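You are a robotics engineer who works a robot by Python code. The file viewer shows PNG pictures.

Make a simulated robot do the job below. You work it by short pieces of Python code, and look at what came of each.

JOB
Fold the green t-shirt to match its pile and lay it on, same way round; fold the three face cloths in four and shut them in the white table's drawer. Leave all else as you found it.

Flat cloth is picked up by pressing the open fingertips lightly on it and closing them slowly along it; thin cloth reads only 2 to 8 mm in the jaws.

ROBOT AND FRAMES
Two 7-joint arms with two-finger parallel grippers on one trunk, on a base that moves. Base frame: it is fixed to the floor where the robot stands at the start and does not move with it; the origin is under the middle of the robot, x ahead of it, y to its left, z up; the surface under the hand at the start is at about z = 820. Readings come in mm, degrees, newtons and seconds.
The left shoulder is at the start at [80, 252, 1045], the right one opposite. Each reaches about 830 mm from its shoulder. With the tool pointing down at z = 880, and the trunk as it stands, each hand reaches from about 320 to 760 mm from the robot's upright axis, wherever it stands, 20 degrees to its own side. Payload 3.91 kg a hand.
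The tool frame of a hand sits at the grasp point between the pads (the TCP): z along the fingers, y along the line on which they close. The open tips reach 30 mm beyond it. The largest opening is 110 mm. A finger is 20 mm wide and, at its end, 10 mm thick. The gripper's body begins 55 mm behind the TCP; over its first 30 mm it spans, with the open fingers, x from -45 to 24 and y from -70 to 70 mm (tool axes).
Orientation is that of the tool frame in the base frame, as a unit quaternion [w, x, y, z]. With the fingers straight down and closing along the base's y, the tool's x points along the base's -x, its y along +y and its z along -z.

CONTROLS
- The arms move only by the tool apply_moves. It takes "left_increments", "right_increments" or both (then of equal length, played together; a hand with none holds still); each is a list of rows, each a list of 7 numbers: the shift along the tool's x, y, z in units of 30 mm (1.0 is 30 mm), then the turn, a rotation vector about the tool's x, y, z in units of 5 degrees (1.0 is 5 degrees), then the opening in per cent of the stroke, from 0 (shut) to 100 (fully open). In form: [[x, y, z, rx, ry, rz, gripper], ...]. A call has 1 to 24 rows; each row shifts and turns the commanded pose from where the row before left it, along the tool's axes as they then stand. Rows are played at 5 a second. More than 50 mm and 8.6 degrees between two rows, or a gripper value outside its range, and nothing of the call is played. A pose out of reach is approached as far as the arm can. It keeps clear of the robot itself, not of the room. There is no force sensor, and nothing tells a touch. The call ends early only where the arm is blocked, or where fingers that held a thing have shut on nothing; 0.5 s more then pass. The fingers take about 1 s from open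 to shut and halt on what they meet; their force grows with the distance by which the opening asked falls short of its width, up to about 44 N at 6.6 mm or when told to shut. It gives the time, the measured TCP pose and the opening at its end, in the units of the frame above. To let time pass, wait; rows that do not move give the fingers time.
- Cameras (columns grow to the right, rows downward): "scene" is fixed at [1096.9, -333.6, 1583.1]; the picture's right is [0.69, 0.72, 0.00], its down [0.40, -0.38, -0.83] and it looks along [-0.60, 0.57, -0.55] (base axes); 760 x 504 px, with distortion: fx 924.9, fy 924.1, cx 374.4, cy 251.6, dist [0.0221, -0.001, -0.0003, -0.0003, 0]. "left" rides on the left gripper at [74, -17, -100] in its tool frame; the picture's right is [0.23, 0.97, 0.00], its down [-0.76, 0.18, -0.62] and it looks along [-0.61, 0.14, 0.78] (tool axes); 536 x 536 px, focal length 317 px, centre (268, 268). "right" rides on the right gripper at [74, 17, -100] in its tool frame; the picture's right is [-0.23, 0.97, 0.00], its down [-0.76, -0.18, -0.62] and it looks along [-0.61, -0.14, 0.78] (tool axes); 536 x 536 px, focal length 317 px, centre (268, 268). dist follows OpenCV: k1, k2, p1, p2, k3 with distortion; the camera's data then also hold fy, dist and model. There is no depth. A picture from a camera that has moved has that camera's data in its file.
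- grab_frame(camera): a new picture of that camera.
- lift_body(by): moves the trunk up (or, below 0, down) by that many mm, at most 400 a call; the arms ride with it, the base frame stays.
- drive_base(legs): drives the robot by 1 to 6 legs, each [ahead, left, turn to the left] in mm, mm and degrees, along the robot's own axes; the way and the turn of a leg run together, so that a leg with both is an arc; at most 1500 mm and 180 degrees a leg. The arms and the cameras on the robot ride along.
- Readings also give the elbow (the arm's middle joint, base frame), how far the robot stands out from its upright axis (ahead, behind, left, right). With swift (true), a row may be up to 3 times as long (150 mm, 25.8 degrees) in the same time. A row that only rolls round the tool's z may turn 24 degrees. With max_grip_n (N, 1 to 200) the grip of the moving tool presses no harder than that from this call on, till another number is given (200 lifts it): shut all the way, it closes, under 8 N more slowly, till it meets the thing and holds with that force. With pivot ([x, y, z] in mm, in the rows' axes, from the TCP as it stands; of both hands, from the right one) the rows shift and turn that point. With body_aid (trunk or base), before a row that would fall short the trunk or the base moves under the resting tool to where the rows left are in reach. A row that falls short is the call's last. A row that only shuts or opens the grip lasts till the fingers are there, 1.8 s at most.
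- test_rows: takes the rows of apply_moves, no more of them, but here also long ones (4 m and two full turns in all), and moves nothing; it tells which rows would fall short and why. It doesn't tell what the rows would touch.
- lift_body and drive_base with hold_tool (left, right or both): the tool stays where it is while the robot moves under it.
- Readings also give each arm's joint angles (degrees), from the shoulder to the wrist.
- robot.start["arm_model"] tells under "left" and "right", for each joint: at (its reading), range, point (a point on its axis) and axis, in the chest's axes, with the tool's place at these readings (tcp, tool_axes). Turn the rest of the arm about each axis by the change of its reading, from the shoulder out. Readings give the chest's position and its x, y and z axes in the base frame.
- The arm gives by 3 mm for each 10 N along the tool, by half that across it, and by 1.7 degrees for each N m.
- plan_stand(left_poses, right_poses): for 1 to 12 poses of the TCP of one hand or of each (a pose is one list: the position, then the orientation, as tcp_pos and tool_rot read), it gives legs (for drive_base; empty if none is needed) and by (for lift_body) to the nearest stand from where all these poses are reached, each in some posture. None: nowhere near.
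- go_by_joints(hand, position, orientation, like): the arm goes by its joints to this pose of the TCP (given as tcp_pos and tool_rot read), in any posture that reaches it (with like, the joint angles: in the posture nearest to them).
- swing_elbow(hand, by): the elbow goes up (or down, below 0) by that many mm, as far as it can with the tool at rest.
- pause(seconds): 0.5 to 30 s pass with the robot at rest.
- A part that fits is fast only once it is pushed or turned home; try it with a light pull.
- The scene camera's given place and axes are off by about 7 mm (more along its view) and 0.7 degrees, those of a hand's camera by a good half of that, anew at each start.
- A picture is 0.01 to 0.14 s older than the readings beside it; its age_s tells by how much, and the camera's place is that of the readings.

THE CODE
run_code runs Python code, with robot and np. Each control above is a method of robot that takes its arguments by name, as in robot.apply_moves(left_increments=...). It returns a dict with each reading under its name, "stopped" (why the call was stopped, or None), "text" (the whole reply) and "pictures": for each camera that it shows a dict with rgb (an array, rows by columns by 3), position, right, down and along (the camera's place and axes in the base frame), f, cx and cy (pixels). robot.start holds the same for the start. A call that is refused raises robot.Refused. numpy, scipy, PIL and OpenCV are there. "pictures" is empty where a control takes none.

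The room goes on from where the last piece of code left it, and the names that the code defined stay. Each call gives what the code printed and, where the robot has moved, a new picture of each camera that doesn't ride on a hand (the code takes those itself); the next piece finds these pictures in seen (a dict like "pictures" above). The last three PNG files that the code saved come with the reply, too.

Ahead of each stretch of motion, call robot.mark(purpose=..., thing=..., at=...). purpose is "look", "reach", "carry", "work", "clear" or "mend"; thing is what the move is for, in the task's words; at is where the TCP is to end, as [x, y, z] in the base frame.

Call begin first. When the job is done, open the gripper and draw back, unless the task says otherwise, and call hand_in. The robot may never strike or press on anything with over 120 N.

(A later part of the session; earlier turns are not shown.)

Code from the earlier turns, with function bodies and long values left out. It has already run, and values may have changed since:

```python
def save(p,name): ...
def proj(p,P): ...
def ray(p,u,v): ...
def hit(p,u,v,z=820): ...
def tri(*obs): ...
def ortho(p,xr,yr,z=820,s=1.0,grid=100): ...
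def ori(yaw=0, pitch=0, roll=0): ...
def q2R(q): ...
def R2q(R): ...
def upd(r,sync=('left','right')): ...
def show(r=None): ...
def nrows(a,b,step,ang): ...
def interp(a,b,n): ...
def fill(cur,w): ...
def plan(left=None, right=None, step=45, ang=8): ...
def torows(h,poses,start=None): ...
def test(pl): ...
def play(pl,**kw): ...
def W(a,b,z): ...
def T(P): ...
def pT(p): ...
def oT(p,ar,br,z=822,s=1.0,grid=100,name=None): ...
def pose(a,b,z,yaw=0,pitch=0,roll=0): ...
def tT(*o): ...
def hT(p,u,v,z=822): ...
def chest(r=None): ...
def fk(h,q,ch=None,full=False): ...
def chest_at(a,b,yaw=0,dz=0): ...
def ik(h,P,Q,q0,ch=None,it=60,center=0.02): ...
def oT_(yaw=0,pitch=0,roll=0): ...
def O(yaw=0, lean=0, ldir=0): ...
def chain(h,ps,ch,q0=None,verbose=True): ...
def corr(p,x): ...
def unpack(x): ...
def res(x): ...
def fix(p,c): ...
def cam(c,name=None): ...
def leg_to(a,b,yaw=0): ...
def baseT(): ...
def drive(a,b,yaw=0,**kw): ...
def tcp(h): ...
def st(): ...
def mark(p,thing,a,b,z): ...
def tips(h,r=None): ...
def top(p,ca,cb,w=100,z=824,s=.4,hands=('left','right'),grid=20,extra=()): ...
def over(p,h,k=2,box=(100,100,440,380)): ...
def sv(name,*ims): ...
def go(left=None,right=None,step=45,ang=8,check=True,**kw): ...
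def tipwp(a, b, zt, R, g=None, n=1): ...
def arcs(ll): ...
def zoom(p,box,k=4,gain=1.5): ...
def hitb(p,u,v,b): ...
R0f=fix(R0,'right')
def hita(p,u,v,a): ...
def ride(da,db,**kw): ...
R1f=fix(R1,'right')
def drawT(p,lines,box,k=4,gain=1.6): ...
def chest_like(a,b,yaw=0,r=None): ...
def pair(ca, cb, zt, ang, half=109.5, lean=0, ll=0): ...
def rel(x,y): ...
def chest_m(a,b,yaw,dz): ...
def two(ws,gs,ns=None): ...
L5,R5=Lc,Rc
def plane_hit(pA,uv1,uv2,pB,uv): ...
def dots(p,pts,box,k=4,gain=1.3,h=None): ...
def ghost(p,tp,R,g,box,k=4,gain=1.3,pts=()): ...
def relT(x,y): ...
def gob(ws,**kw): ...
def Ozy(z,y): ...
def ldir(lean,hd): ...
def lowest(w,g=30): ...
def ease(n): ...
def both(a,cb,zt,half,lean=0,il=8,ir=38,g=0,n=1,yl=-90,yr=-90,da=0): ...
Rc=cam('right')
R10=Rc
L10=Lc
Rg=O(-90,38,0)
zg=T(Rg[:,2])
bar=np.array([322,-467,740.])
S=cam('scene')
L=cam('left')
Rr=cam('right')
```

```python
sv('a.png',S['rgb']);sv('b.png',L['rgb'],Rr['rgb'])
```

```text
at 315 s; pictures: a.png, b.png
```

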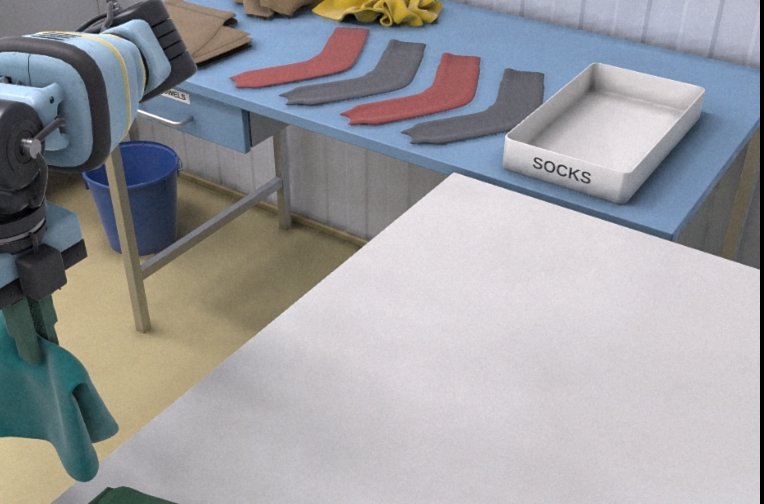

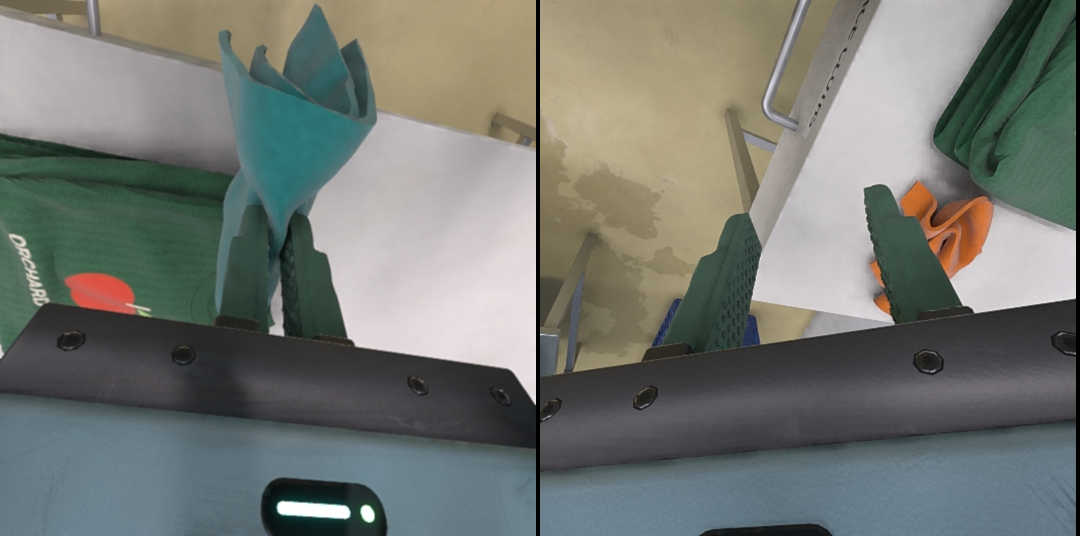

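```python
for a0,b0 in ((-250,-330),(-300,-330),(-340,-330)):
    ch=chest_at(a0,b0)
    print('---',a0,b0)
    Rh=O(-90,40,0)
    ps=[(W(290,-520,900),O(-70,30,10)),(W(275,-467,800),Rh),(W(318,-467,745),Rh),(W(220,-467,745),Rh),(W(120,-467,745),Rh),(W(60,-467,745),Rh)]
    chain('right',ps,ch)
    ps=[(W(240,-400,1000),O(0,10,-90)),(W(240,-520,880),O(0,15,-90)),(W(240,-390,750),O(0,30,-90))]
    chain('left',ps,ch)
r=robot.pause.__doc__
print(robot.start['text'][:1500])
```

```text
--- -250 -330
right [ 290. -520.  900.] [ 120.   49.  -82.  121. -116.   81.  -38.] 0.0 0.0 elb [  71. -817. 1034.]
right [ 275. -467.  800.] [ 110.   39.  -94.  124. -146.   84.   -0.] 0.0 0.0 elb [ 102. -770.  978.]
right [ 318. -467.  745.] [ 107.   36.  -98.  111. -150.   74.   -2.] 0.0 0.0 elb [ 107. -754.  960.]
right [ 220. -467.  745.] [ 107.   39. -104.  129. -156.   85.   10.] 0.0 0.0 elb [  97. -768.  957.]
right [ 120. -467.  745.] [ 104.   31. -113.  137. -161.   99.   23.] 31.7 2.0 elb [ 111. -733.  937.]
right [  60. -467.  745.] [ 104.   18. -123.  137. -161.  109.   38.] 60.0 4.7 elb [ 133. -664.  922.]
left [ 240. -400. 1000.] [138.   6. -84.  83. 106. -89.  79.] 0.0 0.0 elb [ 155.  -75. 1132.]
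left [ 240. -520.  880.] [124. -12. -87.  68.  92. -78.  79.] 0.0 0.0 elb [ 153. -175. 1049.]
left [ 240. -390.  750.] [103.  18. -87.  94.  79. -59.  74.] 0.0 0.0 elb [139.  -4. 934.]
--- -300 -330
right [ 290. -520.  900.] [ 120.   45.  -82.  110. -115.   78.  -44.] 0.0 0.0 elb [  37. -799. 1034.]
right [ 275. -467.  800.] [ 110.   37.  -92.  114. -144.   78.   -6.] 0.0 0.0 elb [  59. -759.  979.]
right [ 318. -467.  745.] [ 108.   33.  -96.  100. -147.   68.   -8.] 0.0 0.0 elb [  67. -738.  961.]
right [ 220. -467.  745.] [ 107.   38. -101.  121. -153.   79.    4.] 0.0 0.0 elb [  51. -764.  961.]
right [ 120. -467.  745.] [ 107.   38. -109.  137. -160.   92.   17.] 0.0 0.0 elb [  48. -765.  955.]
right [  60. -467.  745.] [ 108.   28. -118.  137. -160.   99.   29.] 37.3 2.4 elb [  75. -716.  951.]
left [ 240. -400. 1000.] [137.   2. -85.  70. 105. -91.  70.] 0.0 0.0 elb [ 106.  -95. 1128.]
left [ 240. -520.  880.] [123. -16. -86.  52.  93. -80.  67.] 0.0 0.0 elb [  94. -199. 1047.]
left [ 240. -390.  750.] [103.  15. -84.  82.  83. -61.  63.] 0.0 0.0 elb [ 93. -24. 933.]
--- -340 -330
right [ 290. -520.  900.] [ 121.   42.  -83.  100. -114.   76.  -50.] 0.0 0.0 elb [  11. -782. 1036.]
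right [ 275. -467.  800.] [ 111.   34.  -92.  105. -141.   74.  -11.] 0.0 0.0 elb [  27. -747.  982.]
right [ 318. -467.  745.] [ 108.   29.  -96.   91. -143.   63.  -13.] 0.0 0.0 elb [  36. -721.  963.]
right [ 220. -467.  745.] [ 108.   36. -100.  113. -150.   74.    0.] 0.0 0.0 elb [  18. -756.  965.]
right [ 120. -467.  745.] [ 107.   38. -106.  131. -157.   86.   12.] 0.0 0.0 elb [   8. -768.  959.]
right [  60. -467.  745.] [ 107.   37. -112.  140. -161.   95.   20.] 0.0 0.0 elb [  11. -760.  953.]
left [ 240. -400. 1000.] [137.  -2. -85.  57. 104. -92.  61.] 0.0 0.0 elb [  64. -121. 1125.]
left [ 240. -520.  880.] [125. -22. -90.  34. 100. -78.  55.] 2.9 0.3 elb [  41. -230. 1056.]
left [ 240. -390.  750.] [105.  11. -84.  70.  89. -61.  54.] 0.0 0.0 elb [ 59. -46. 943.]
time: 0.0
left_tcp_pos: [321.8, 480.3, 1054.0]
left_tool_rot: [0.004, 0.002, 1.0, 0.0]
left_grip_width: 110.1
left_joint angles: [62.6, 123.7, -14.6, 116.9, 124.2, -91.9, 14.3]
left_elbow: [18.1, 533.0, 1215.0]
right_tcp_pos: [365.7, 46.3, 1018.9]
right_tool_rot: [0.0, 0.005, 1.0, 0.001]
right_grip_width: 110.1
right_joint angles: [141.1, 5.8, -78.2, 103.4, -69.4, 98.4, -78.4]
right_elbow: [396.1, -256.0, 1153.0]
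trunk travel left (down, up): [-307.0, 208.0]
robot x, y, heading: [-2.8, 1.5, -0.1]
stands out: [460.0, 320.0, 610.0, 320.0]
chest position: [63.0, 0.1, 1055.6]
chest axes: [[0.8361, 0.0, -0.5486], [0.0, 1.0, 0.0], [0.5486, 0.0, 0.8361]]
at 315 s; pictures: none, as the robot has not moved
```

```python
mark('reach','drawer',280,-467,790)
drive(-315,-330,0)
st()
Rh=O(-90,40,0)
print(T(tcp('right')[0]))
go(right=[(W(190,-510,900),O(-75,32,8),36),(W(270,-467,800),Rh,32)],step=40)
st()
Rr=cam('right');L=cam('left')
g=ghost(Rr,W(318,-467,745),Rh,32,(100,50,450,400),k=2,pts=[W(322,-390,740),W(322,-467,740),W(322,-545,740)])
sv('a.png',Rr['rgb'],L['rgb']);sv('b.png',np.array(g))
```

```text
drive stopped None base (array([-311.2, -329.5]), 0.0)
left [ 165.1 -239.1 1059.6] grip 8.7 J [153.0, 26.0, -93.0, 96.0, 118.0, -97.0, 71.0] elb [  39.   37. 1199.]
right [  78.5 -582.1 1008.8] grip 49.2 J [131.0, 64.0, -66.0, 135.0, -77.0, 100.0, -57.0] elb [ -61. -871. 1080.]
base (array([-311.2, -329.5]), 0.0) t 317.0 trunk [-306.0, 208.0]
Traceback (most recent call last):
  File "code123", line 5, in <module>
    print(T(tcp('right')[0]))
          ~^^^^^^^^^^^^^^^^^
  File "code6", line 5, in T
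    def T(P): return np.asarray(P,float)@RT
                     ~~~~~~~~~~~~~~~~~~~^~~
ValueError: matmul: Input operand 0 does not have enough dimensions (has 0, gufunc core with signature (n?,k),(k,m?)->(n?,m?) requires 1)
at 317 s; pictures: scene
```

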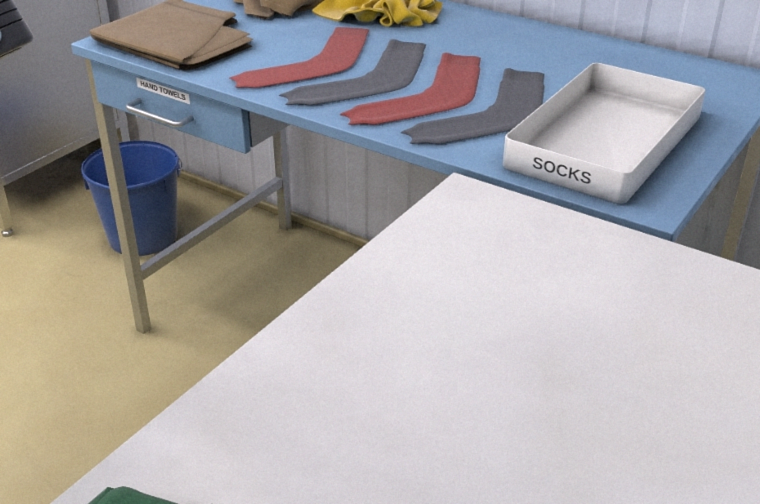

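```python
Rh=O(-90,40,0)
go(right=[(W(185,-515,895),O(-75,32,8),36),(W(270,-467,800),Rh,32)],step=40)
st()
Rr=cam('right');L=cam('left')
sv('a.png',Rr['rgb'],L['rgb'])
g=ghost(Rr,W(318,-467,745),Rh,32,(100,50,450,400),k=2,pts=[W(322,-390,740),W(322,-467,740),W(322,-545,740)])
sv('b.png',np.array(g))
```

```text
right err [-0.3  0.1 -0.5] ang 0.2 grip 35.1
left [ 165.1 -239.1 1059.4] grip 8.7 J [153.0, 26.0, -93.0, 96.0, 118.0, -97.0, 71.0] elb [  39.   36. 1199.]
right [ 269.8 -466.9  799.5] grip 35.1 J [104.0, 36.0, -85.0, 112.0, -145.0, 80.0, -12.0] elb [  42. -756.  955.]
base (array([-311.7, -329.6]), 0.0) t 321.1 trunk [-306.0, 208.0]
at 321 s; pictures: scene, a.png, b.png
```

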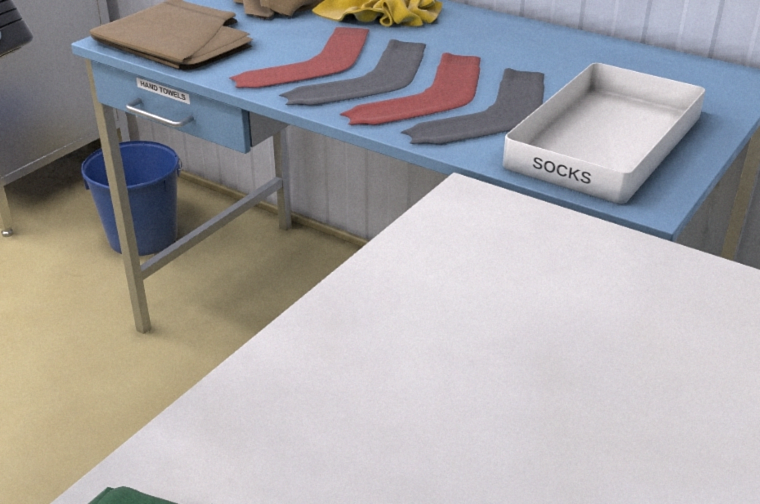

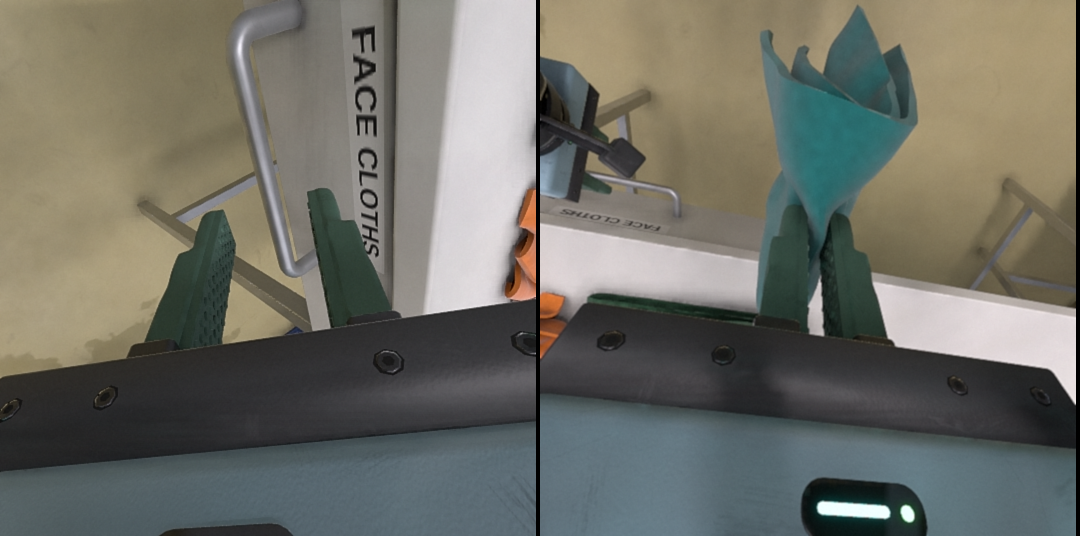

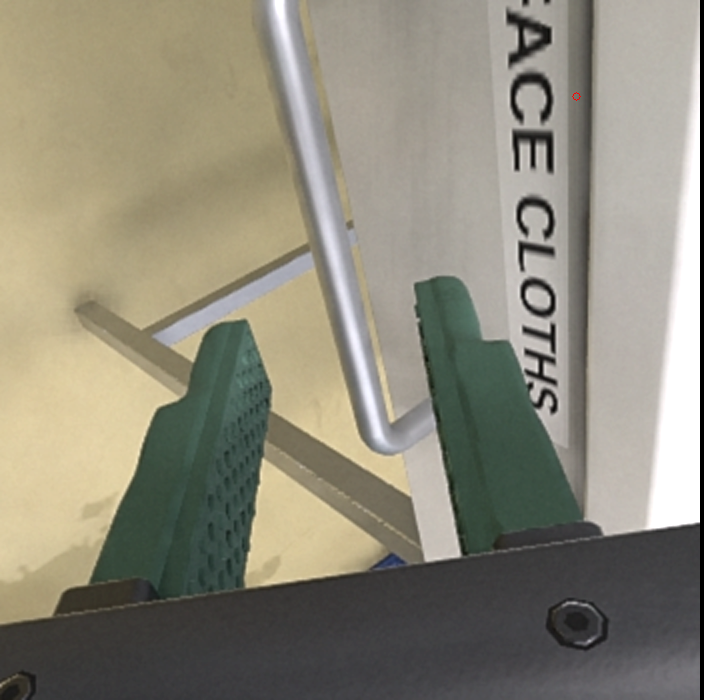

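```python
RH1,LH1=Rr,L
sv('a.png',np.array(zoom(Rr,(200,0,400,300),3,1.1)),np.array(zoom(L,(20,140,180,260),5,1.2)))
print(tT((Rr,239,35),(L,137,189)))
print(tT((Rr,300,12),(L,138,216)))
for a in (316,322,328):
    print(a,hita(Rr,239,35,a),hita(Rr,262,150,a),hita(Rr,293,270,a))
print('edge',hita(Rr,452,10,359),hita(Rr,425,300,359),'under',hita(Rr,398,10,359),hita(Rr,393,280,359))
print('front bottom',hita(Rr,260,50,362),hita(Rr,295,240,362),hita(Rr,312,330,362))
print('post',hita(Rr,301,12,362))
```

```text
(array([ 324. , -399.4,  732.9]), array([3.4, 3.4]))
(array([ 366.6, -398.4,  733.3]), array([1.6, 1.6]))
316 [ 316. -400.  750.] [ 316. -450.  746.] [ 316. -532.  749.]
322 [ 322. -401.  741.] [ 322. -453.  738.] [ 322. -540.  740.]
328 [ 328. -401.  733.] [ 328. -457.  729.] [ 328. -549.  732.]
edge [ 359. -410.  816.] [ 359. -552.  818.] under [ 359. -406.  796.] [ 359. -548.  796.]
front bottom [ 362. -412.  702.] [ 362. -555.  697.] [ 362. -683.  693.]
post [ 362. -399.  741.]
at 321 s; pictures: a.png
```

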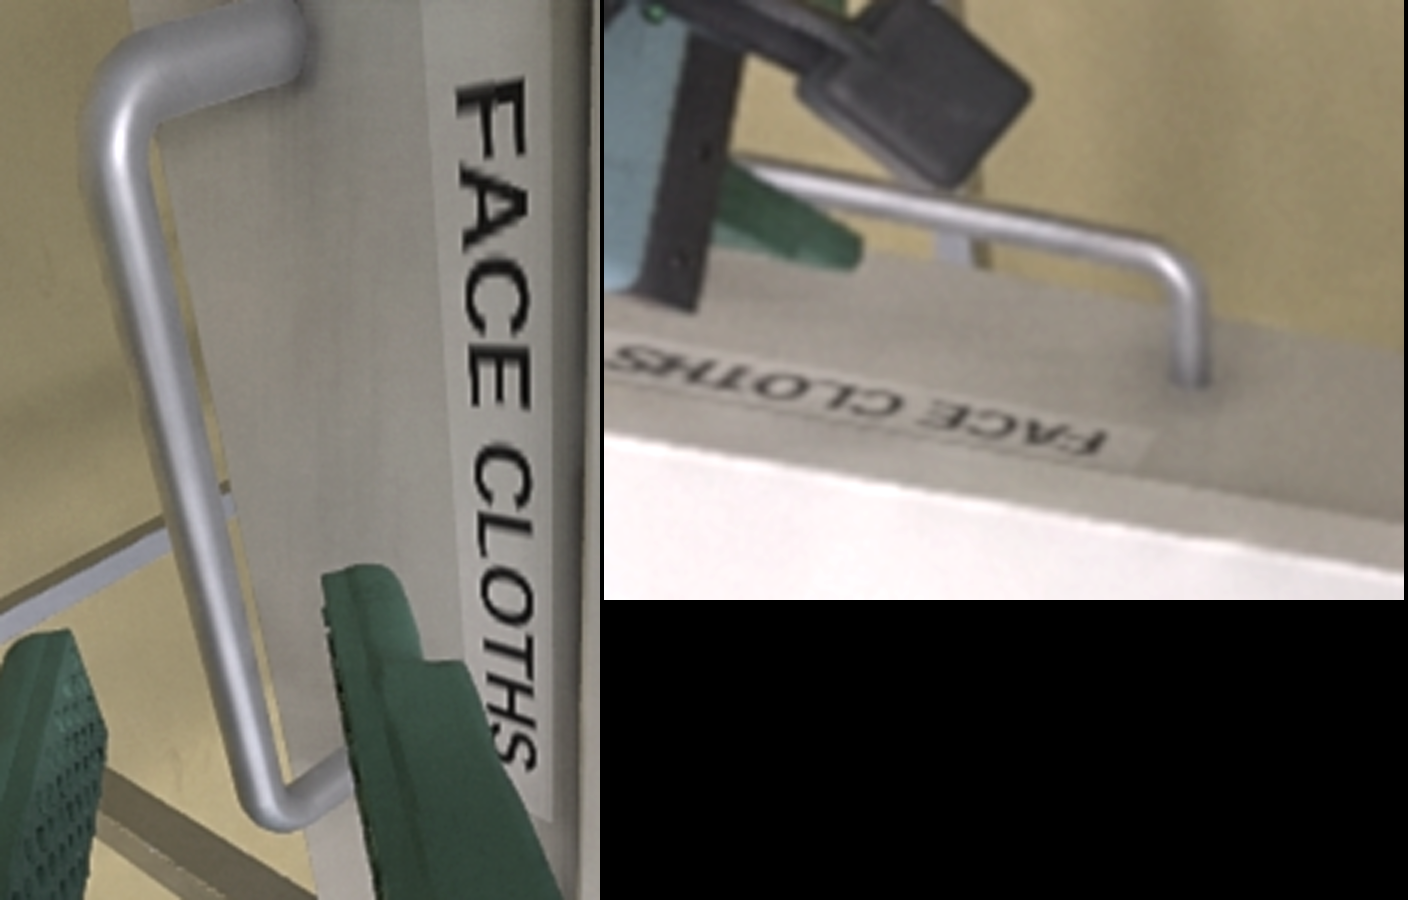

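```python
mark('reach','drawer handle',315,-471,746)
go(right=[(W(300,-470,764),Rh,32,2),(W(315,-471,746.5),Rh,30,2),(None,None,0,3)],step=25)
st()
Rr=cam('right');sv('a.png',Rr['rgb'])
```

```text
right err [-1.9 -0.9 -2.5] ang 0.4 grip 11.7
left [ 164.9 -239.2 1059.5] grip 8.7 J [153.0, 26.0, -93.0, 96.0, 118.0, -97.0, 71.0] elb [  39.   36. 1199.]
right [ 312.9 -471.4  744. ] grip 11.7 J [101.0, 33.0, -88.0, 98.0, -148.0, 70.0, -14.0] elb [  44. -739.  936.]
base (array([-311.7, -329.6]), 0.0) t 323.4 trunk [-306.0, 208.0]
at 323 s; pictures: scene, a.png
```

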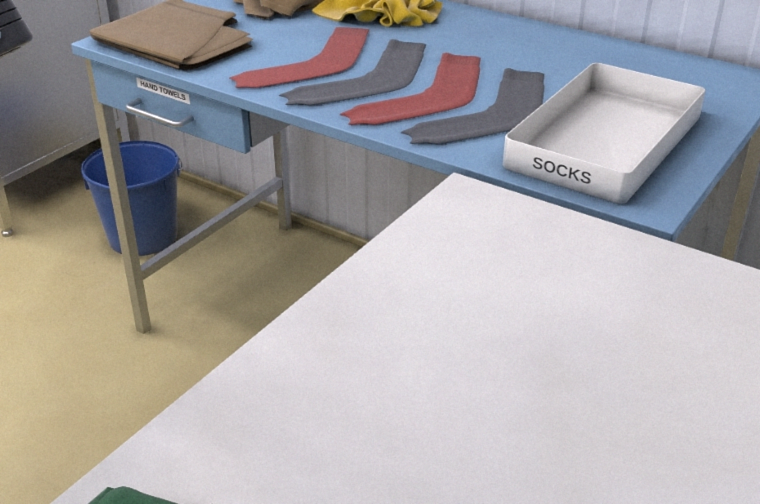

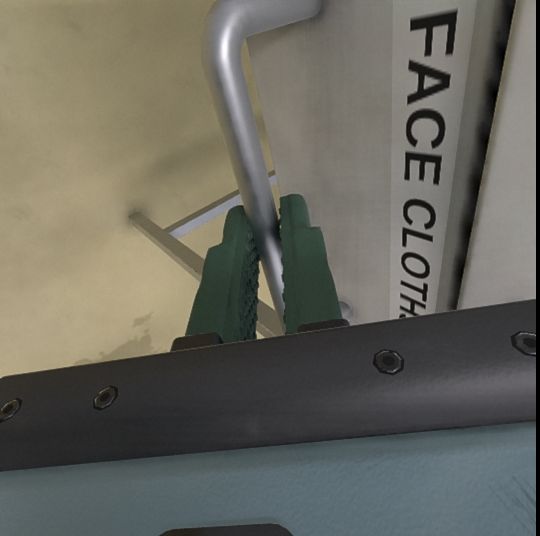

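```python
mark('work','drawer',85,-471,744)
go(right=[(W(300,-471,744),Rh,0,2),(W(150,-471,744),Rh,0)],step=22)
st()
Rr=cam('right');L=cam('left');sv('a.png',Rr['rgb'],L['rgb'])
```

```text
right err [ 6.2  2.  -0.2] ang 0.8 grip 11.7
left [ 166.2 -238.9 1059.2] grip 8.7 J [153.0, 26.0, -93.0, 96.0, 118.0, -97.0, 71.0] elb [  39.   36. 1199.]
right [ 156.5 -470.5  743.8] grip 11.7 J [94.0, 40.0, -92.0, 130.0, -161.0, 89.0, 1.0] elb [   7. -778.  911.]
base (array([-311.7, -329.6]), 0.0) t 325.6 trunk [-306.0, 208.0]
at 326 s; pictures: scene, a.png
```

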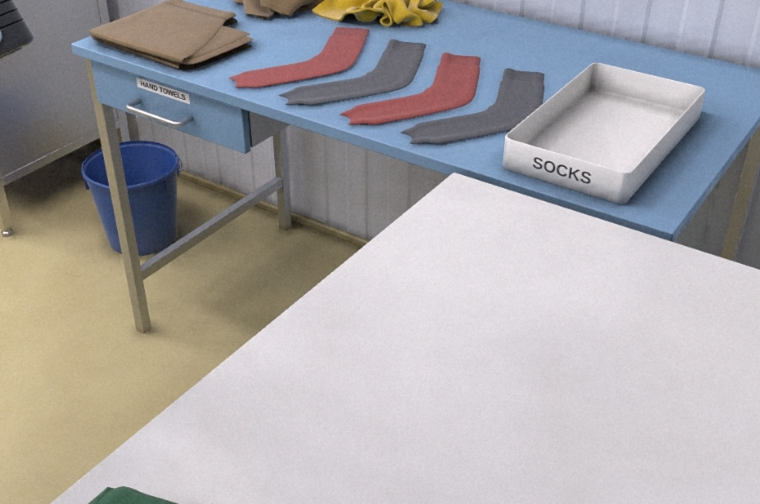

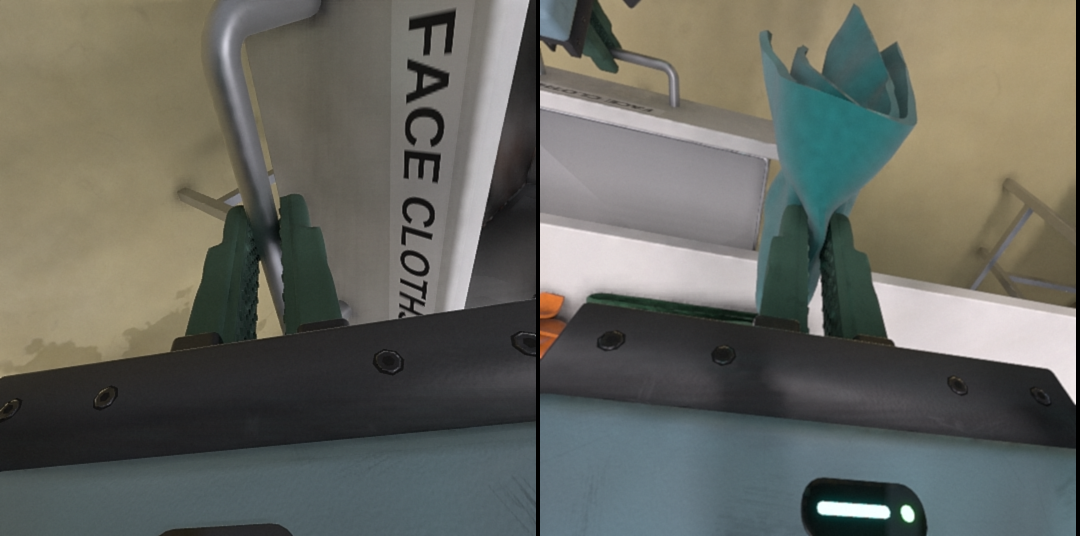

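```python
for aa in (75,90,100,110):
    pl=plan(right=[(W(aa,-471,744),Rh,0)],step=22)
    try:
        print(aa,test(pl))
    except Exception as e: print(aa,'ERR',str(e)[:300])
```

```text
every row is in reach
75 {'stopped': None, 'text': 'every row is in reach', 'every row is in reach': '', 'pictures': {}}
every row is in reach
90 {'stopped': None, 'text': 'every row is in reach', 'every row is in reach': '', 'pictures': {}}
every row is in reach
100 {'stopped': None, 'text': 'every row is in reach', 'every row is in reach': '', 'pictures': {}}
every row is in reach
110 {'stopped': None, 'text': 'every row is in reach', 'every row is in reach': '', 'pictures': {}}
at 326 s; pictures: scene
```

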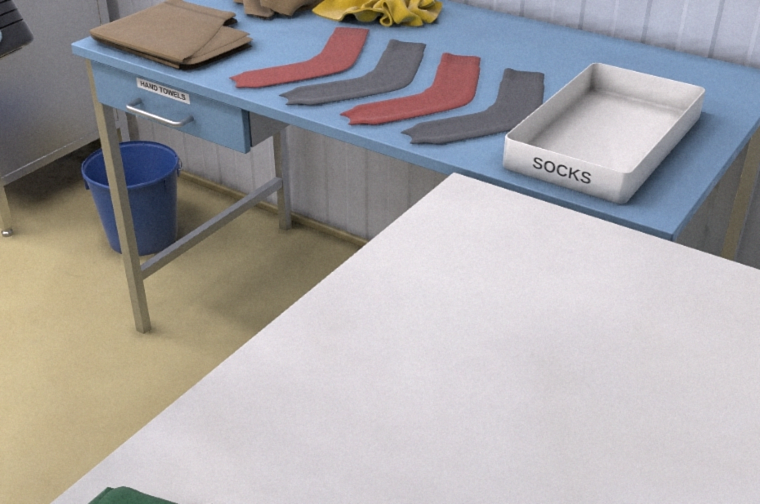

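```python
go(right=[(W(76,-471,744),Rh,0)],step=17)
st()
Rr=cam('right');L=cam('left');sv('a.png',Rr['rgb'],L['rgb'])
```

```text
right err [5.9 2.6 0.2] ang 0.9 grip 11.7
left [ 166.2 -238.9 1059.4] grip 8.7 J [153.0, 26.0, -93.0, 95.0, 118.0, -97.0, 71.0] elb [  39.   36. 1199.]
right [  82.4 -469.8  744.2] grip 11.7 J [100.0, 39.0, -107.0, 141.0, -165.0, 98.0, 16.0] elb [  23. -769.  928.]
base (array([-311.7, -329.6]), 0.0) t 327.1 trunk [-306.0, 208.0]
at 327 s; pictures: scene, a.png
```

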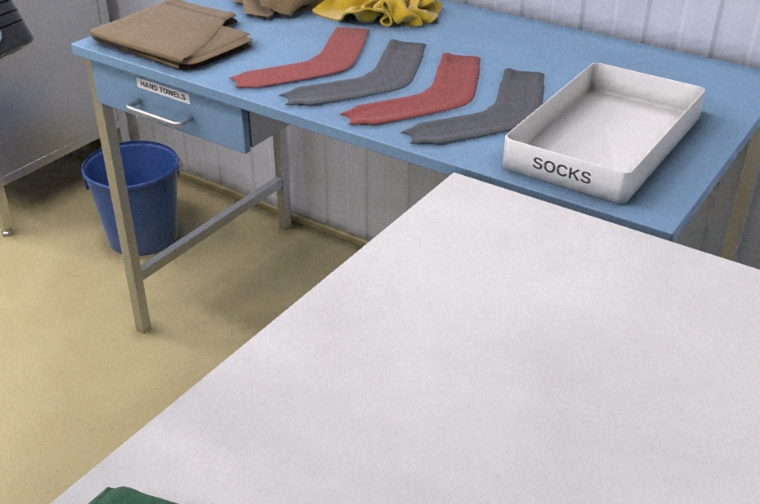

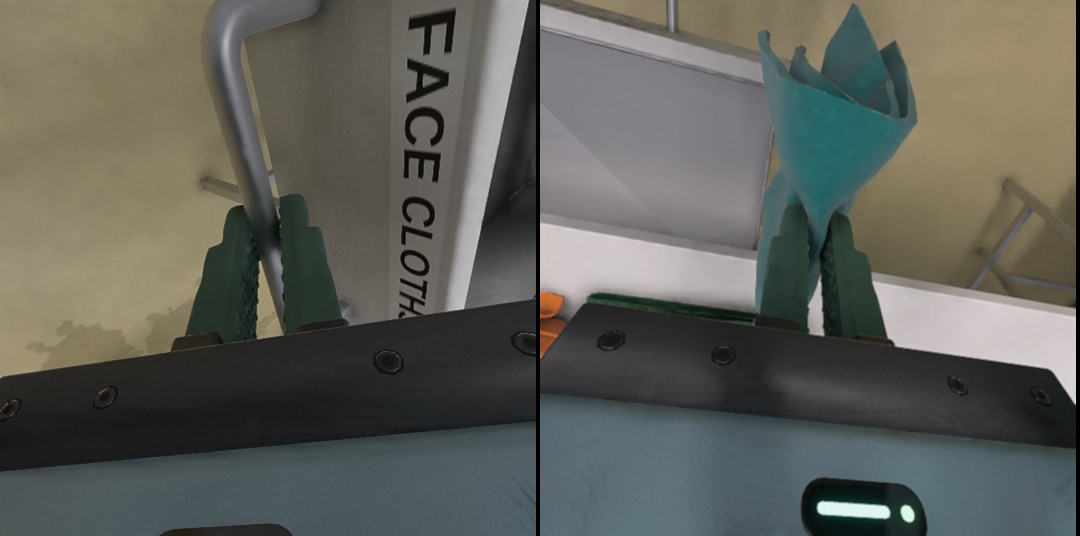

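```python
mark('clear','drawer',190,-690,1000)
go(right=[(W(82,-470,744),O(-90,39,0),32,2),(W(72,-474,774),O(-90,27,0),32,2),(W(92,-520,850),O(-85,14,0),35),(W(190,-690,1000),O(-75,8,40),42)],step=40)
st()
Rr=cam('right');L=cam('left');sv('a.png',Rr['rgb'],L['rgb'])
```

```text
right err [0.1 0.1 0.7] ang 0.1 grip 44.7
left [ 165.5 -239.  1059.2] grip 8.7 J [153.0, 26.0, -93.0, 95.0, 118.0, -97.0, 71.0] elb [  39.   36. 1198.]
right [ 190.1 -690.  1000.7] grip 44.7 J [131.0, 65.0, -74.0, 104.0, -81.0, 103.0, -64.0] elb [ -64. -873. 1074.]
base (array([-311.7, -329.6]), 0.0) t 330.5 trunk [-306.0, 208.0]
at 332 s; pictures: scene, a.png
```

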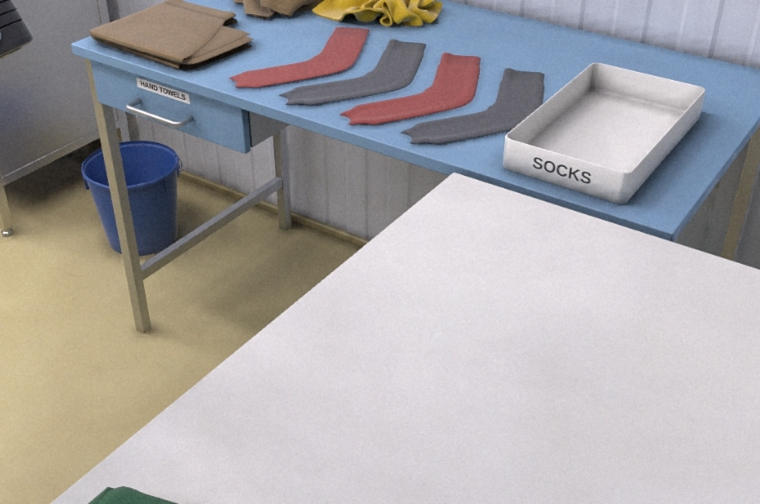

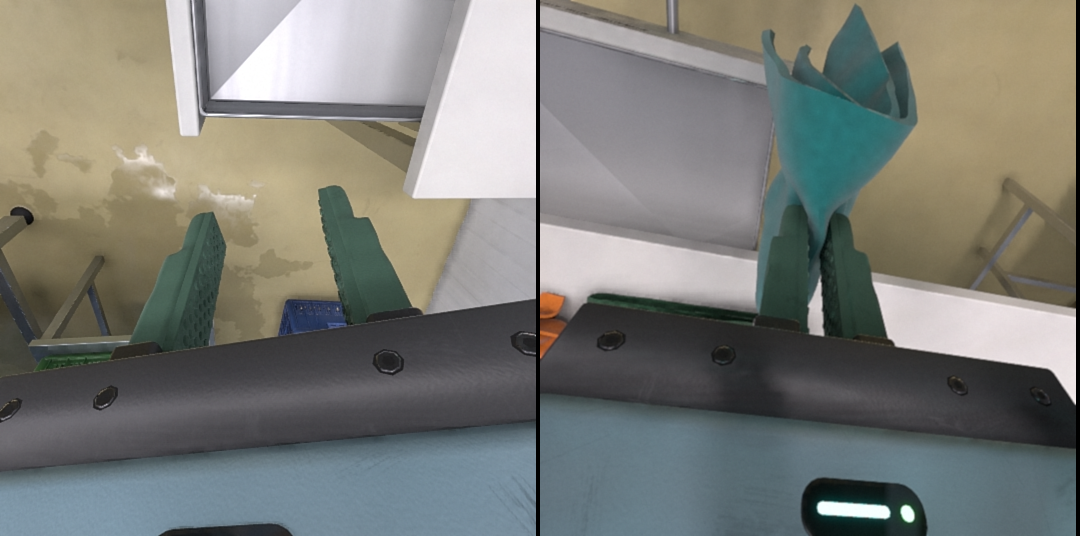

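```python
RD,LD=Rr,L
sv('a.png',np.array(zoom(Rr,(150,0,290,150),6,1.0)),np.array(zoom(L,(150,20,270,150),6,1.2)))
for nm,(u,v) in dict(fo=(180,135),fi=(199,135),wall1=(204,116),wall2=(420,121),tc=(412,197),te=(468,0)).items():
    print(nm,[hT(Rr,u,v,z) for z in (780,793,820)])
for z in (700,710,720): print(z,hT(Rr,210,98,z),hT(Rr,424,106,z),hT(Rr,207,0,z))
for z in (780,793): print(z,hT(L,228,88,z),hT(L,230,125,z),hT(L,217,240,z),hT(L,10,14,z),hT(L,10,33,z),hT(L,215,62,z),hT(L,215,78,z))
```

```text
fo [array([ 132.4, -688.2,  780. ]), array([ 134.3, -685.7,  793. ]), array([ 138. , -680.5,  820. ])]
fi [array([ 149.9, -688.1,  780. ]), array([ 151. , -685.6,  793. ]), array([ 153.3, -680.3,  820. ])]
wall1 [array([ 155.9, -671.7,  780. ]), array([ 156.8, -669.9,  793. ]), array([ 158.6, -666. ,  820. ])]
wall2 [array([ 366.3, -673.4,  780. ]), array([ 358.7, -671.5,  793. ]), array([ 342.9, -667.5,  820. ])]
tc [array([ 381.2, -752.2,  780. ]), array([ 373. , -747.1,  793. ]), array([ 356. , -736.5,  820. ])]
te [array([ 379.8, -580.7,  780. ]), array([ 371.7, -582.5,  793. ]), array([ 354.7, -586.3,  820. ])]
700 [ 158.6 -664.8  700. ] [ 413.  -668.6  700. ] [ 161.7 -580.8  700. ]
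710 [ 159.1 -663.8  710. ] [ 407.1 -667.6  710. ] [ 162.1 -581.9  710. ]
720 [ 159.6 -662.8  720. ] [ 401.3 -666.5  720. ] [ 162.5 -583.   720. ]
780 [ 156.8 -285.1  780. ] [ 192.8 -277.6  780. ] [ 350.7 -272.8  780. ] [ 141.2 -492.1  780. ] [ 156.7 -496.   780. ] [ 136.7 -301.2  780. ] [ 150.7 -299.6  780. ]
793 [ 154.5 -284.2  793. ] [ 189.3 -277.   793. ] [ 341.7 -272.3  793. ] [ 139.4 -484.2  793. ] [ 154.4 -487.9  793. ] [ 135.1 -299.8  793. ] [ 148.6 -298.2  793. ]
at 332 s; pictures: a.png
```

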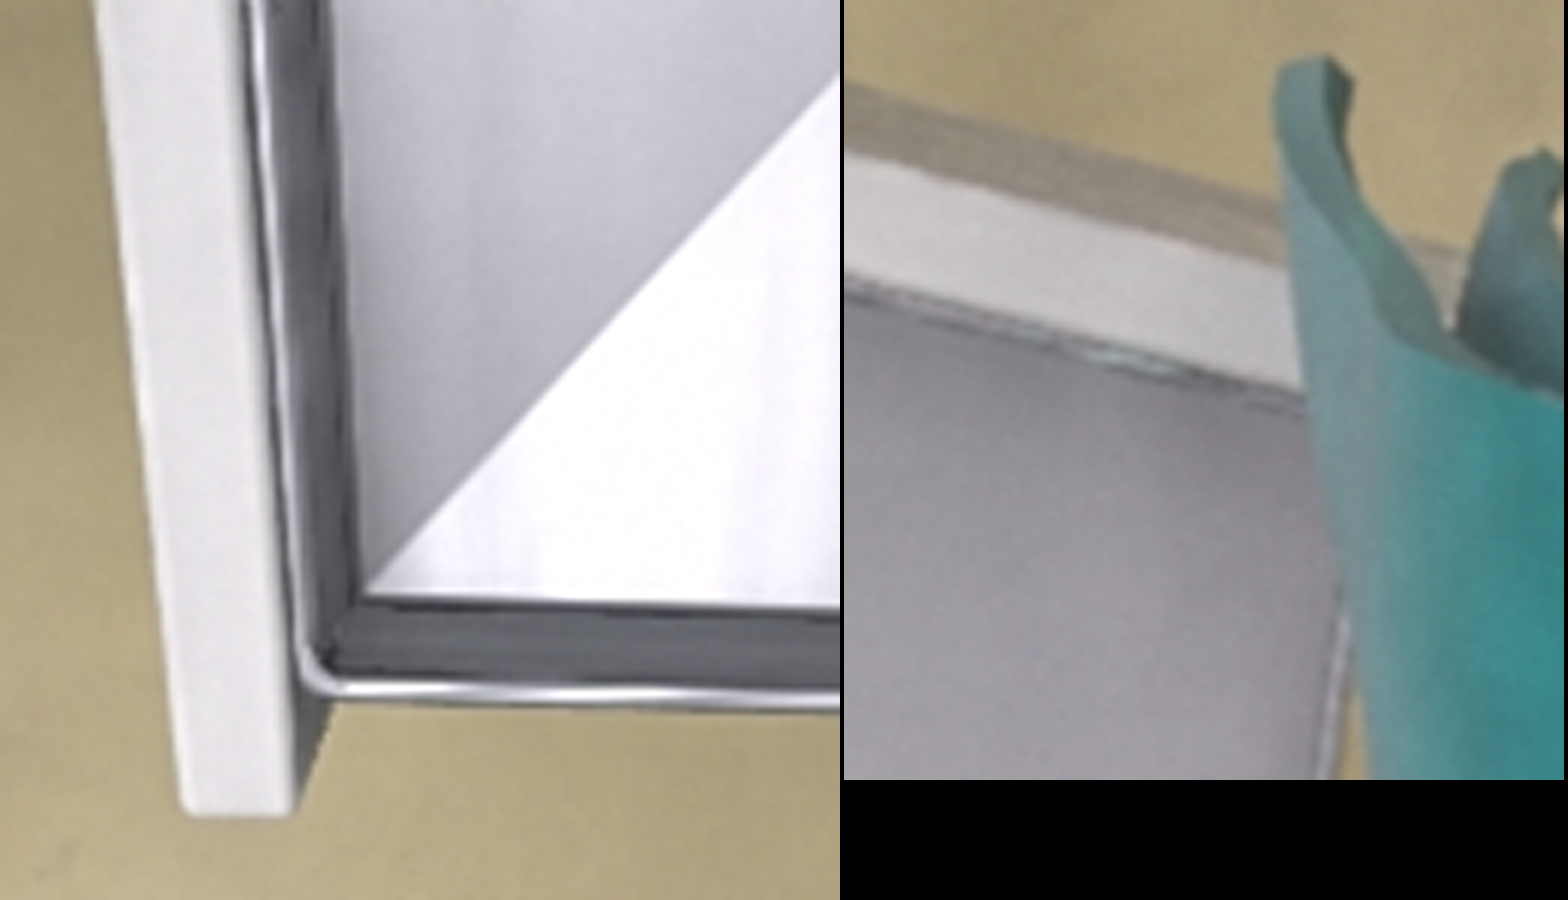

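```python
sv('a.png',np.array(zoom(L,(0,60,160,240),5,1.4)),np.array(zoom(Rr,(200,0,320,110),6,1.0)))
for z in (690,700,710,720):
    r1=hT(Rr,211,98.5,z);r2=hT(Rr,300,0,z);l1=hT(L,2,104,z);l2=hT(L,112,207,z)
    d=(r2-r1)[:2];d/=np.linalg.norm(d);n=np.array([-d[1],d[0]])
    print(z,r1,r2,l1,l2,(l1-r1)[:2]@n,(l2-r1)[:2]@n,d)
ch=chest_at(-130,-340)
ps=[(W(300,-330,1040),O(0,0,0)),(W(255,-520,960),O(0,10,-90)),(W(255,-650,880),O(0,15,-90)),(W(255,-620,810),O(0,25,-90)),(W(255,-505,735),O(0,40,-90))]
chain('left',ps,ch)
chain('right',[(W(370,-700,1000),O(-75,8,40)),(W(478,-529,850),O(-60,20,0)),(W(635,-575,850),O(-60,25,0)),(W(603,-720,850),O(-60,25,0))],ch)
```

```text
690 [ 159.3 -666.3  690. ] [ 254.8 -575.8  690. ] [ 258. -583.  690.] [ 385.3 -451.7  690. ] -7.427260427130159 0.3139028404016118 [0.72585281 0.68785005]
700 [ 159.7 -665.3  700. ] [ 252.9 -577.   700. ] [ 254.4 -576.1  700. ] [ 379.  -447.7  700. ] -0.3783103834915932 7.135711172084272 [0.72593222 0.68776625]
710 [ 160.1 -664.3  710. ] [ 251.1 -578.2  710. ] [ 250.8 -569.3  710. ] [ 372.7 -443.6  710. ] 6.671081746476837 14.199307257012245 [0.72639302 0.68727955]
720 [ 160.6 -663.3  720. ] [ 249.2 -579.4  720. ] [ 247.3 -562.4  720. ] [ 366.4 -439.5  720. ] 13.650170476547448 20.996845462709288 [0.72610341 0.68758551]
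Traceback (most recent call last):
  File "code132", line 7, in <module>
    ps=[(W(300,-330,1040),O(0,0,0)),(W(255,-520,960),O(0,10,-90)),(W(255,-650,880),O(0,15,-90)),(W(255,-620,810),O(0,25,-90)),(W(255,-505,735),O(0,40,-90))]
                          ~^^^^^^^
  File "code9", line 44, in O
    return Rot.from_rotvec(ax*np.radians(lean)).as_matrix()@ori(TH+yaw)
                                                            ~~~^^^^^^^^
  File "code3", line 6, in ori
    return Rot.from_euler('z',yaw,degrees=True).as_matrix()@Rot.from_euler('y',-pitch,degrees=True).as_matrix()@Rot.from_euler('x',roll,degrees=True).as_matrix()@RD
           ~~~~~~~~~~~~~~~~~~~~~~~~~~~~~~~~~~~~~~~~~~~~~~~~~~~~~~~~~~~~~~~~~~~~~~~~~~~~~~~~~~~~~~~~~~~~~~~~~~~~~~~~~~~~~~~~~~~~~~~~~~~~~~~~~~~~~~~~~~~~~~~~~~~~~~^~~
ValueError: matmul: Input operand 1 does not have enough dimensions (has 0, gufunc core with signature (n?,k),(k,m?)->(n?,m?) requires 1)
at 332 s; pictures: a.png
```

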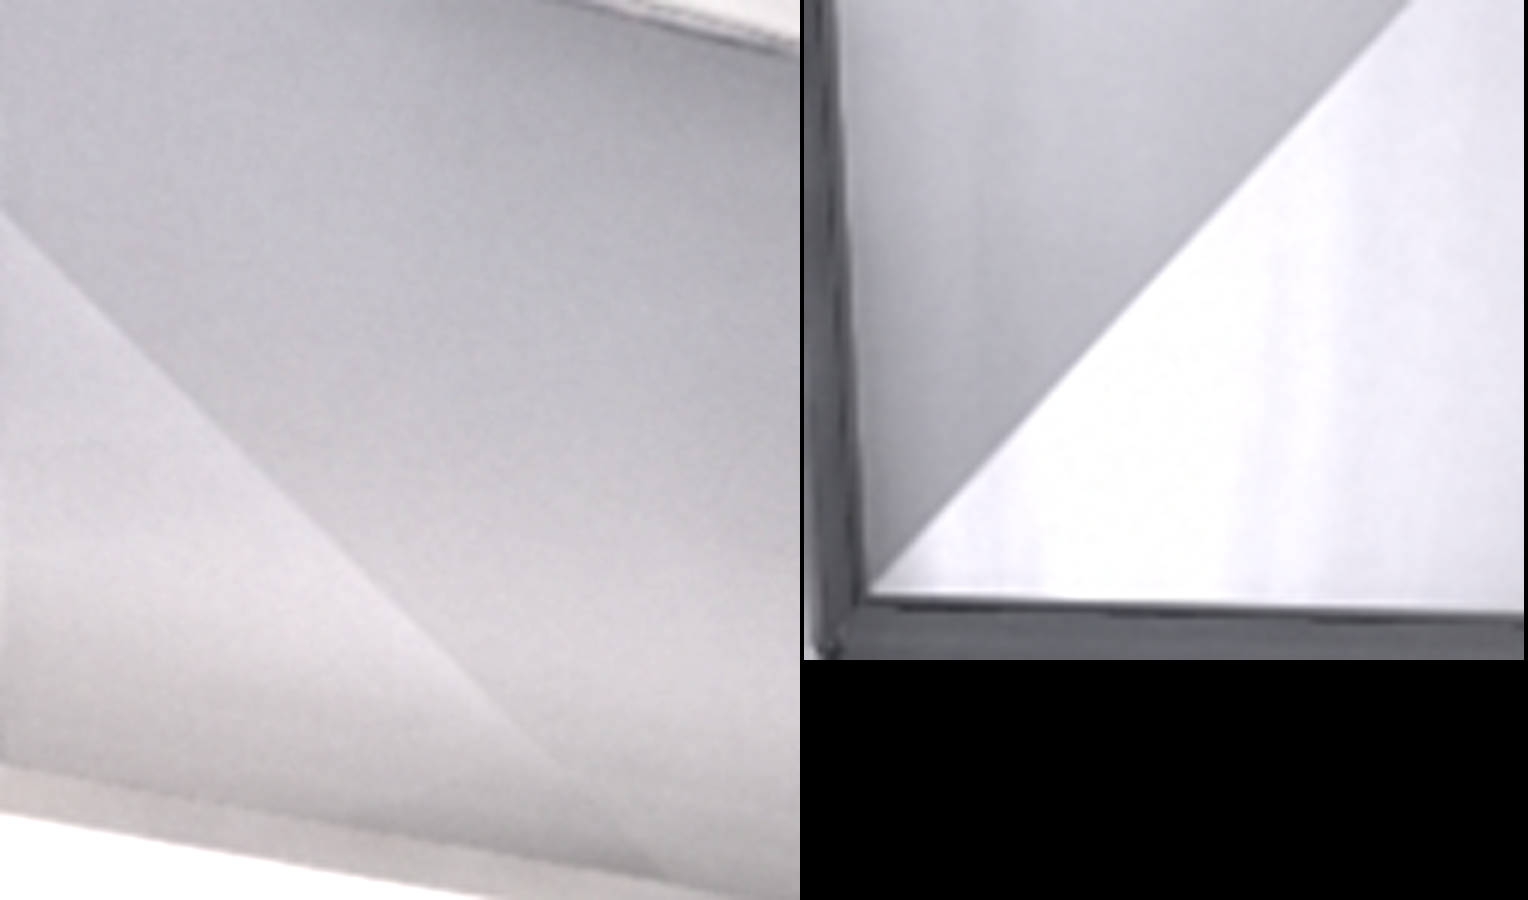

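```python
RDp=RD; RD=np.diag([-1.,1.,-1.])
import types,dis
used=set()
def names(co):
    for i in dis.get_instructions(co):
        if i.opname in('LOAD_GLOBAL','STORE_GLOBAL'): used.add(i.argval)
    for c in co.co_consts:
        if isinstance(c,types.CodeType): names(c)
for k_,v_ in list(globals().items()):
    if isinstance(v_,types.FunctionType) and v_.__code__.co_filename.startswith('code'): names(v_.__code__)
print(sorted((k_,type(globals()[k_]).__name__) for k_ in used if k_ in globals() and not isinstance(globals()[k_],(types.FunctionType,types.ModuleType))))
print(np.round(O(-75,8,40),2)); 
ch_=chest_at(-130,-340)
ps=[(W(300,-330,1040),O(0,0,0)),(W(255,-520,960),O(0,10,-90)),(W(255,-650,880),O(0,15,-90)),(W(255,-620,810),O(0,25,-90)),(W(255,-505,735),O(0,40,-90))]
chain('left',ps,ch_)
chain('right',[(W(370,-700,1000),O(-75,8,40)),(W(478,-529,850),O(-60,20,0)),(W(635,-575,850),O(-60,25,0)),(W(603,-720,850),O(-60,25,0))],ch_)
pl=plan(right=[(W(190,-690,1000),O(-75,8,40),42)]);print(pl)
```

```text
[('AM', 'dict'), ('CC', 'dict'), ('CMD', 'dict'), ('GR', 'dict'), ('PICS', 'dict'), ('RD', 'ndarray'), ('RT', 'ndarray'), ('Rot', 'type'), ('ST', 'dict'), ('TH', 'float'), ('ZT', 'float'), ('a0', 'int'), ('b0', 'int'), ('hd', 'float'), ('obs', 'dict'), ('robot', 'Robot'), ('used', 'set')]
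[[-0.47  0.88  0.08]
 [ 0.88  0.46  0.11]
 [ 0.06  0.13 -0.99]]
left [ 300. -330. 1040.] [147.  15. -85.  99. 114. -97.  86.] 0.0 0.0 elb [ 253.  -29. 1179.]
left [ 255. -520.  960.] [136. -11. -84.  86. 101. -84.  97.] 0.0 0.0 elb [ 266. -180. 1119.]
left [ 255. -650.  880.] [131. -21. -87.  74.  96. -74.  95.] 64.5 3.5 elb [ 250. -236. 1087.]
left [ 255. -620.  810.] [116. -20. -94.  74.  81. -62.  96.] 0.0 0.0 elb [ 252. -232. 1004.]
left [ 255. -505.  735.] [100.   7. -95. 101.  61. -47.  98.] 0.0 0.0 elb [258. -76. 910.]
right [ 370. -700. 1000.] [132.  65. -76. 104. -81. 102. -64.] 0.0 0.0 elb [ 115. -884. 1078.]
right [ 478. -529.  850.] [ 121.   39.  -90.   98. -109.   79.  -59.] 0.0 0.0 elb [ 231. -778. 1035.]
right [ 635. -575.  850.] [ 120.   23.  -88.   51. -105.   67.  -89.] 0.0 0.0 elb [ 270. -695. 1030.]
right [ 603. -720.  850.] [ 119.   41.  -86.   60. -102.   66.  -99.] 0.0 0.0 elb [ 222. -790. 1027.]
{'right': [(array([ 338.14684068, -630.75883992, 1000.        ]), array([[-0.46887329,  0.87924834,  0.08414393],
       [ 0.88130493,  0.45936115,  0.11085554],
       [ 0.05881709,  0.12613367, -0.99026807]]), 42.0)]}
at 332 s; pictures: none, as the robot has not moved
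```

```python
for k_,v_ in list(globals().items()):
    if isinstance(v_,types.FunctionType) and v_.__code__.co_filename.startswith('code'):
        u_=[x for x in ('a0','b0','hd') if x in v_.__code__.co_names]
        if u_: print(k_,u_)
for uv in ((22,215),(98,260),(285,302),(345,302),(470,200),(430,305)): print(uv,hT(RDp,*uv,0),hT(RDp,*uv,200),hT(RDp,*uv,750))
ch_=chest_at(-130,-410)
ps=[(W(300,-330,1040),O(0,0,0)),(W(255,-560,960),O(0,10,-90)),(W(255,-690,900),O(0,25,-90)),(W(255,-650,830),O(0,35,-90)),(W(255,-580,770),O(0,45,-90)),(W(255,-480,735),O(0,45,-90))]
chain('left',ps,ch_)
# size of the hanging cloth
p0=T(tcp('left')); print(p0)
```

```text
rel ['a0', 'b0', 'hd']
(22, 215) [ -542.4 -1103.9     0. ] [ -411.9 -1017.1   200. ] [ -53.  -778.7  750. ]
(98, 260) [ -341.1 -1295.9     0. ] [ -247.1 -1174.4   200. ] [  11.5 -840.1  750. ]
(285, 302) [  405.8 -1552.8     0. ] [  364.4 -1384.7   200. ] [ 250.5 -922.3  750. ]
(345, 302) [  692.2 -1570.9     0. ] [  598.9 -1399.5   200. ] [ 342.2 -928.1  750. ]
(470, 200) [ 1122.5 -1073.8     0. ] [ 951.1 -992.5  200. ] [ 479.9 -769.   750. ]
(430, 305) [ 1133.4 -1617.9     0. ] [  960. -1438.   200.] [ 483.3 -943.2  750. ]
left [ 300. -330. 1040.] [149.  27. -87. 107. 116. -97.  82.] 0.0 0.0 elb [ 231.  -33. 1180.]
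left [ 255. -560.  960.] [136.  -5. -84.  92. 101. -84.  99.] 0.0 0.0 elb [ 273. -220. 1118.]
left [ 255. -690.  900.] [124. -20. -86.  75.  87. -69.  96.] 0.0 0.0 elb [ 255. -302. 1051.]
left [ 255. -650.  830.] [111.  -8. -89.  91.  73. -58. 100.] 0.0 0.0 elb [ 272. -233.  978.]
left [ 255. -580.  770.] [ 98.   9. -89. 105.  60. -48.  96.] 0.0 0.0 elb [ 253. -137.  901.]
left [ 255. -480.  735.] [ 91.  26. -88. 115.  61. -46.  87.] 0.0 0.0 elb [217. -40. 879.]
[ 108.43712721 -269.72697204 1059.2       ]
at 332 s; pictures: none, as the robot has not moved
```

```python
mark('carry','teal face cloth',272,-500,740)
drive(-130,-440,0)
st()
lw=[tipwp(285,-560,985,O(0,10,-90),0),tipwp(272,-675,935,O(0,24,-90),0),tipwp(272,-708,905,O(0,30,-90),0,2)]
rw=[(W(450,-740,1010),O(-40,8,20),45),(W(490,-680,1005),O(-15,8,0),45),(W(495,-670,1000),O(-10,8,0),45,2)]
pl=plan(left=lw,right=rw,step=32);test(pl)
```

```text
drive stopped None base (array([-133.3, -440.5]), 0.2)
left [ 346.6 -349.9 1059.1] grip 8.7 J [153.0, 26.0, -93.0, 95.0, 118.0, -97.0, 71.0] elb [ 220.  -74. 1198.]
right [ 370.9 -800.5 1000. ] grip 44.7 J [131.0, 65.0, -74.0, 104.0, -81.0, 103.0, -64.0] elb [ 116. -983. 1074.]
base (array([-133.3, -440.5]), 0.2) t 333.7 trunk [-306.0, 209.0]
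every row is in reach
at 334 s; pictures: scene
```

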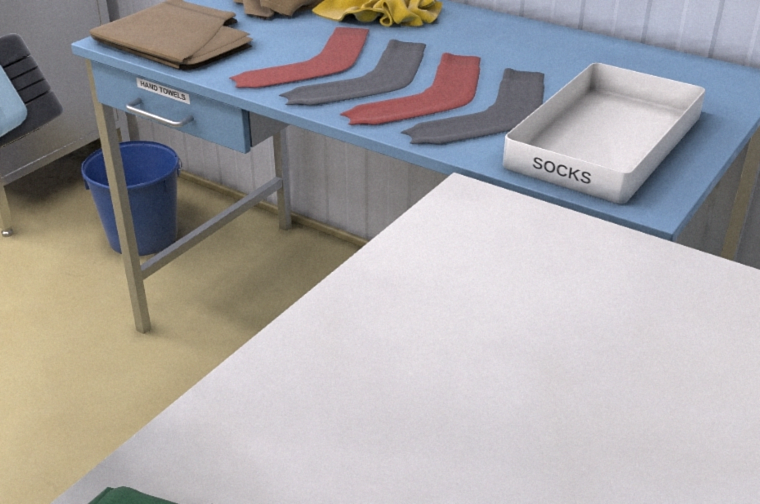

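```python
go(left=lw,right=rw,step=32)
st()
Rr=cam('right');L=cam('left');sv('a.png',L['rgb'],Rr['rgb'])
```

```text
left err [-0.4  0.4 -0.3] ang 0.3 grip 8.4
right err [-0.4  0.3  0.3] ang 0.2 grip 47.7
left [ 271.7 -692.5  930.7] grip 8.4 J [132.0, -12.0, -90.0, 82.0, 97.0, -60.0, 95.0] elb [ 264. -290. 1095.]
right [ 494.6 -669.6 1000.3] grip 47.7 J [132.0, 34.0, -78.0, 77.0, -93.0, 102.0, -127.0] elb [ 240. -854. 1092.]
base (array([-133. , -440.8]), 0.2) t 339.7 trunk [-306.0, 209.0]
at 341 s; pictures: scene, a.png
```

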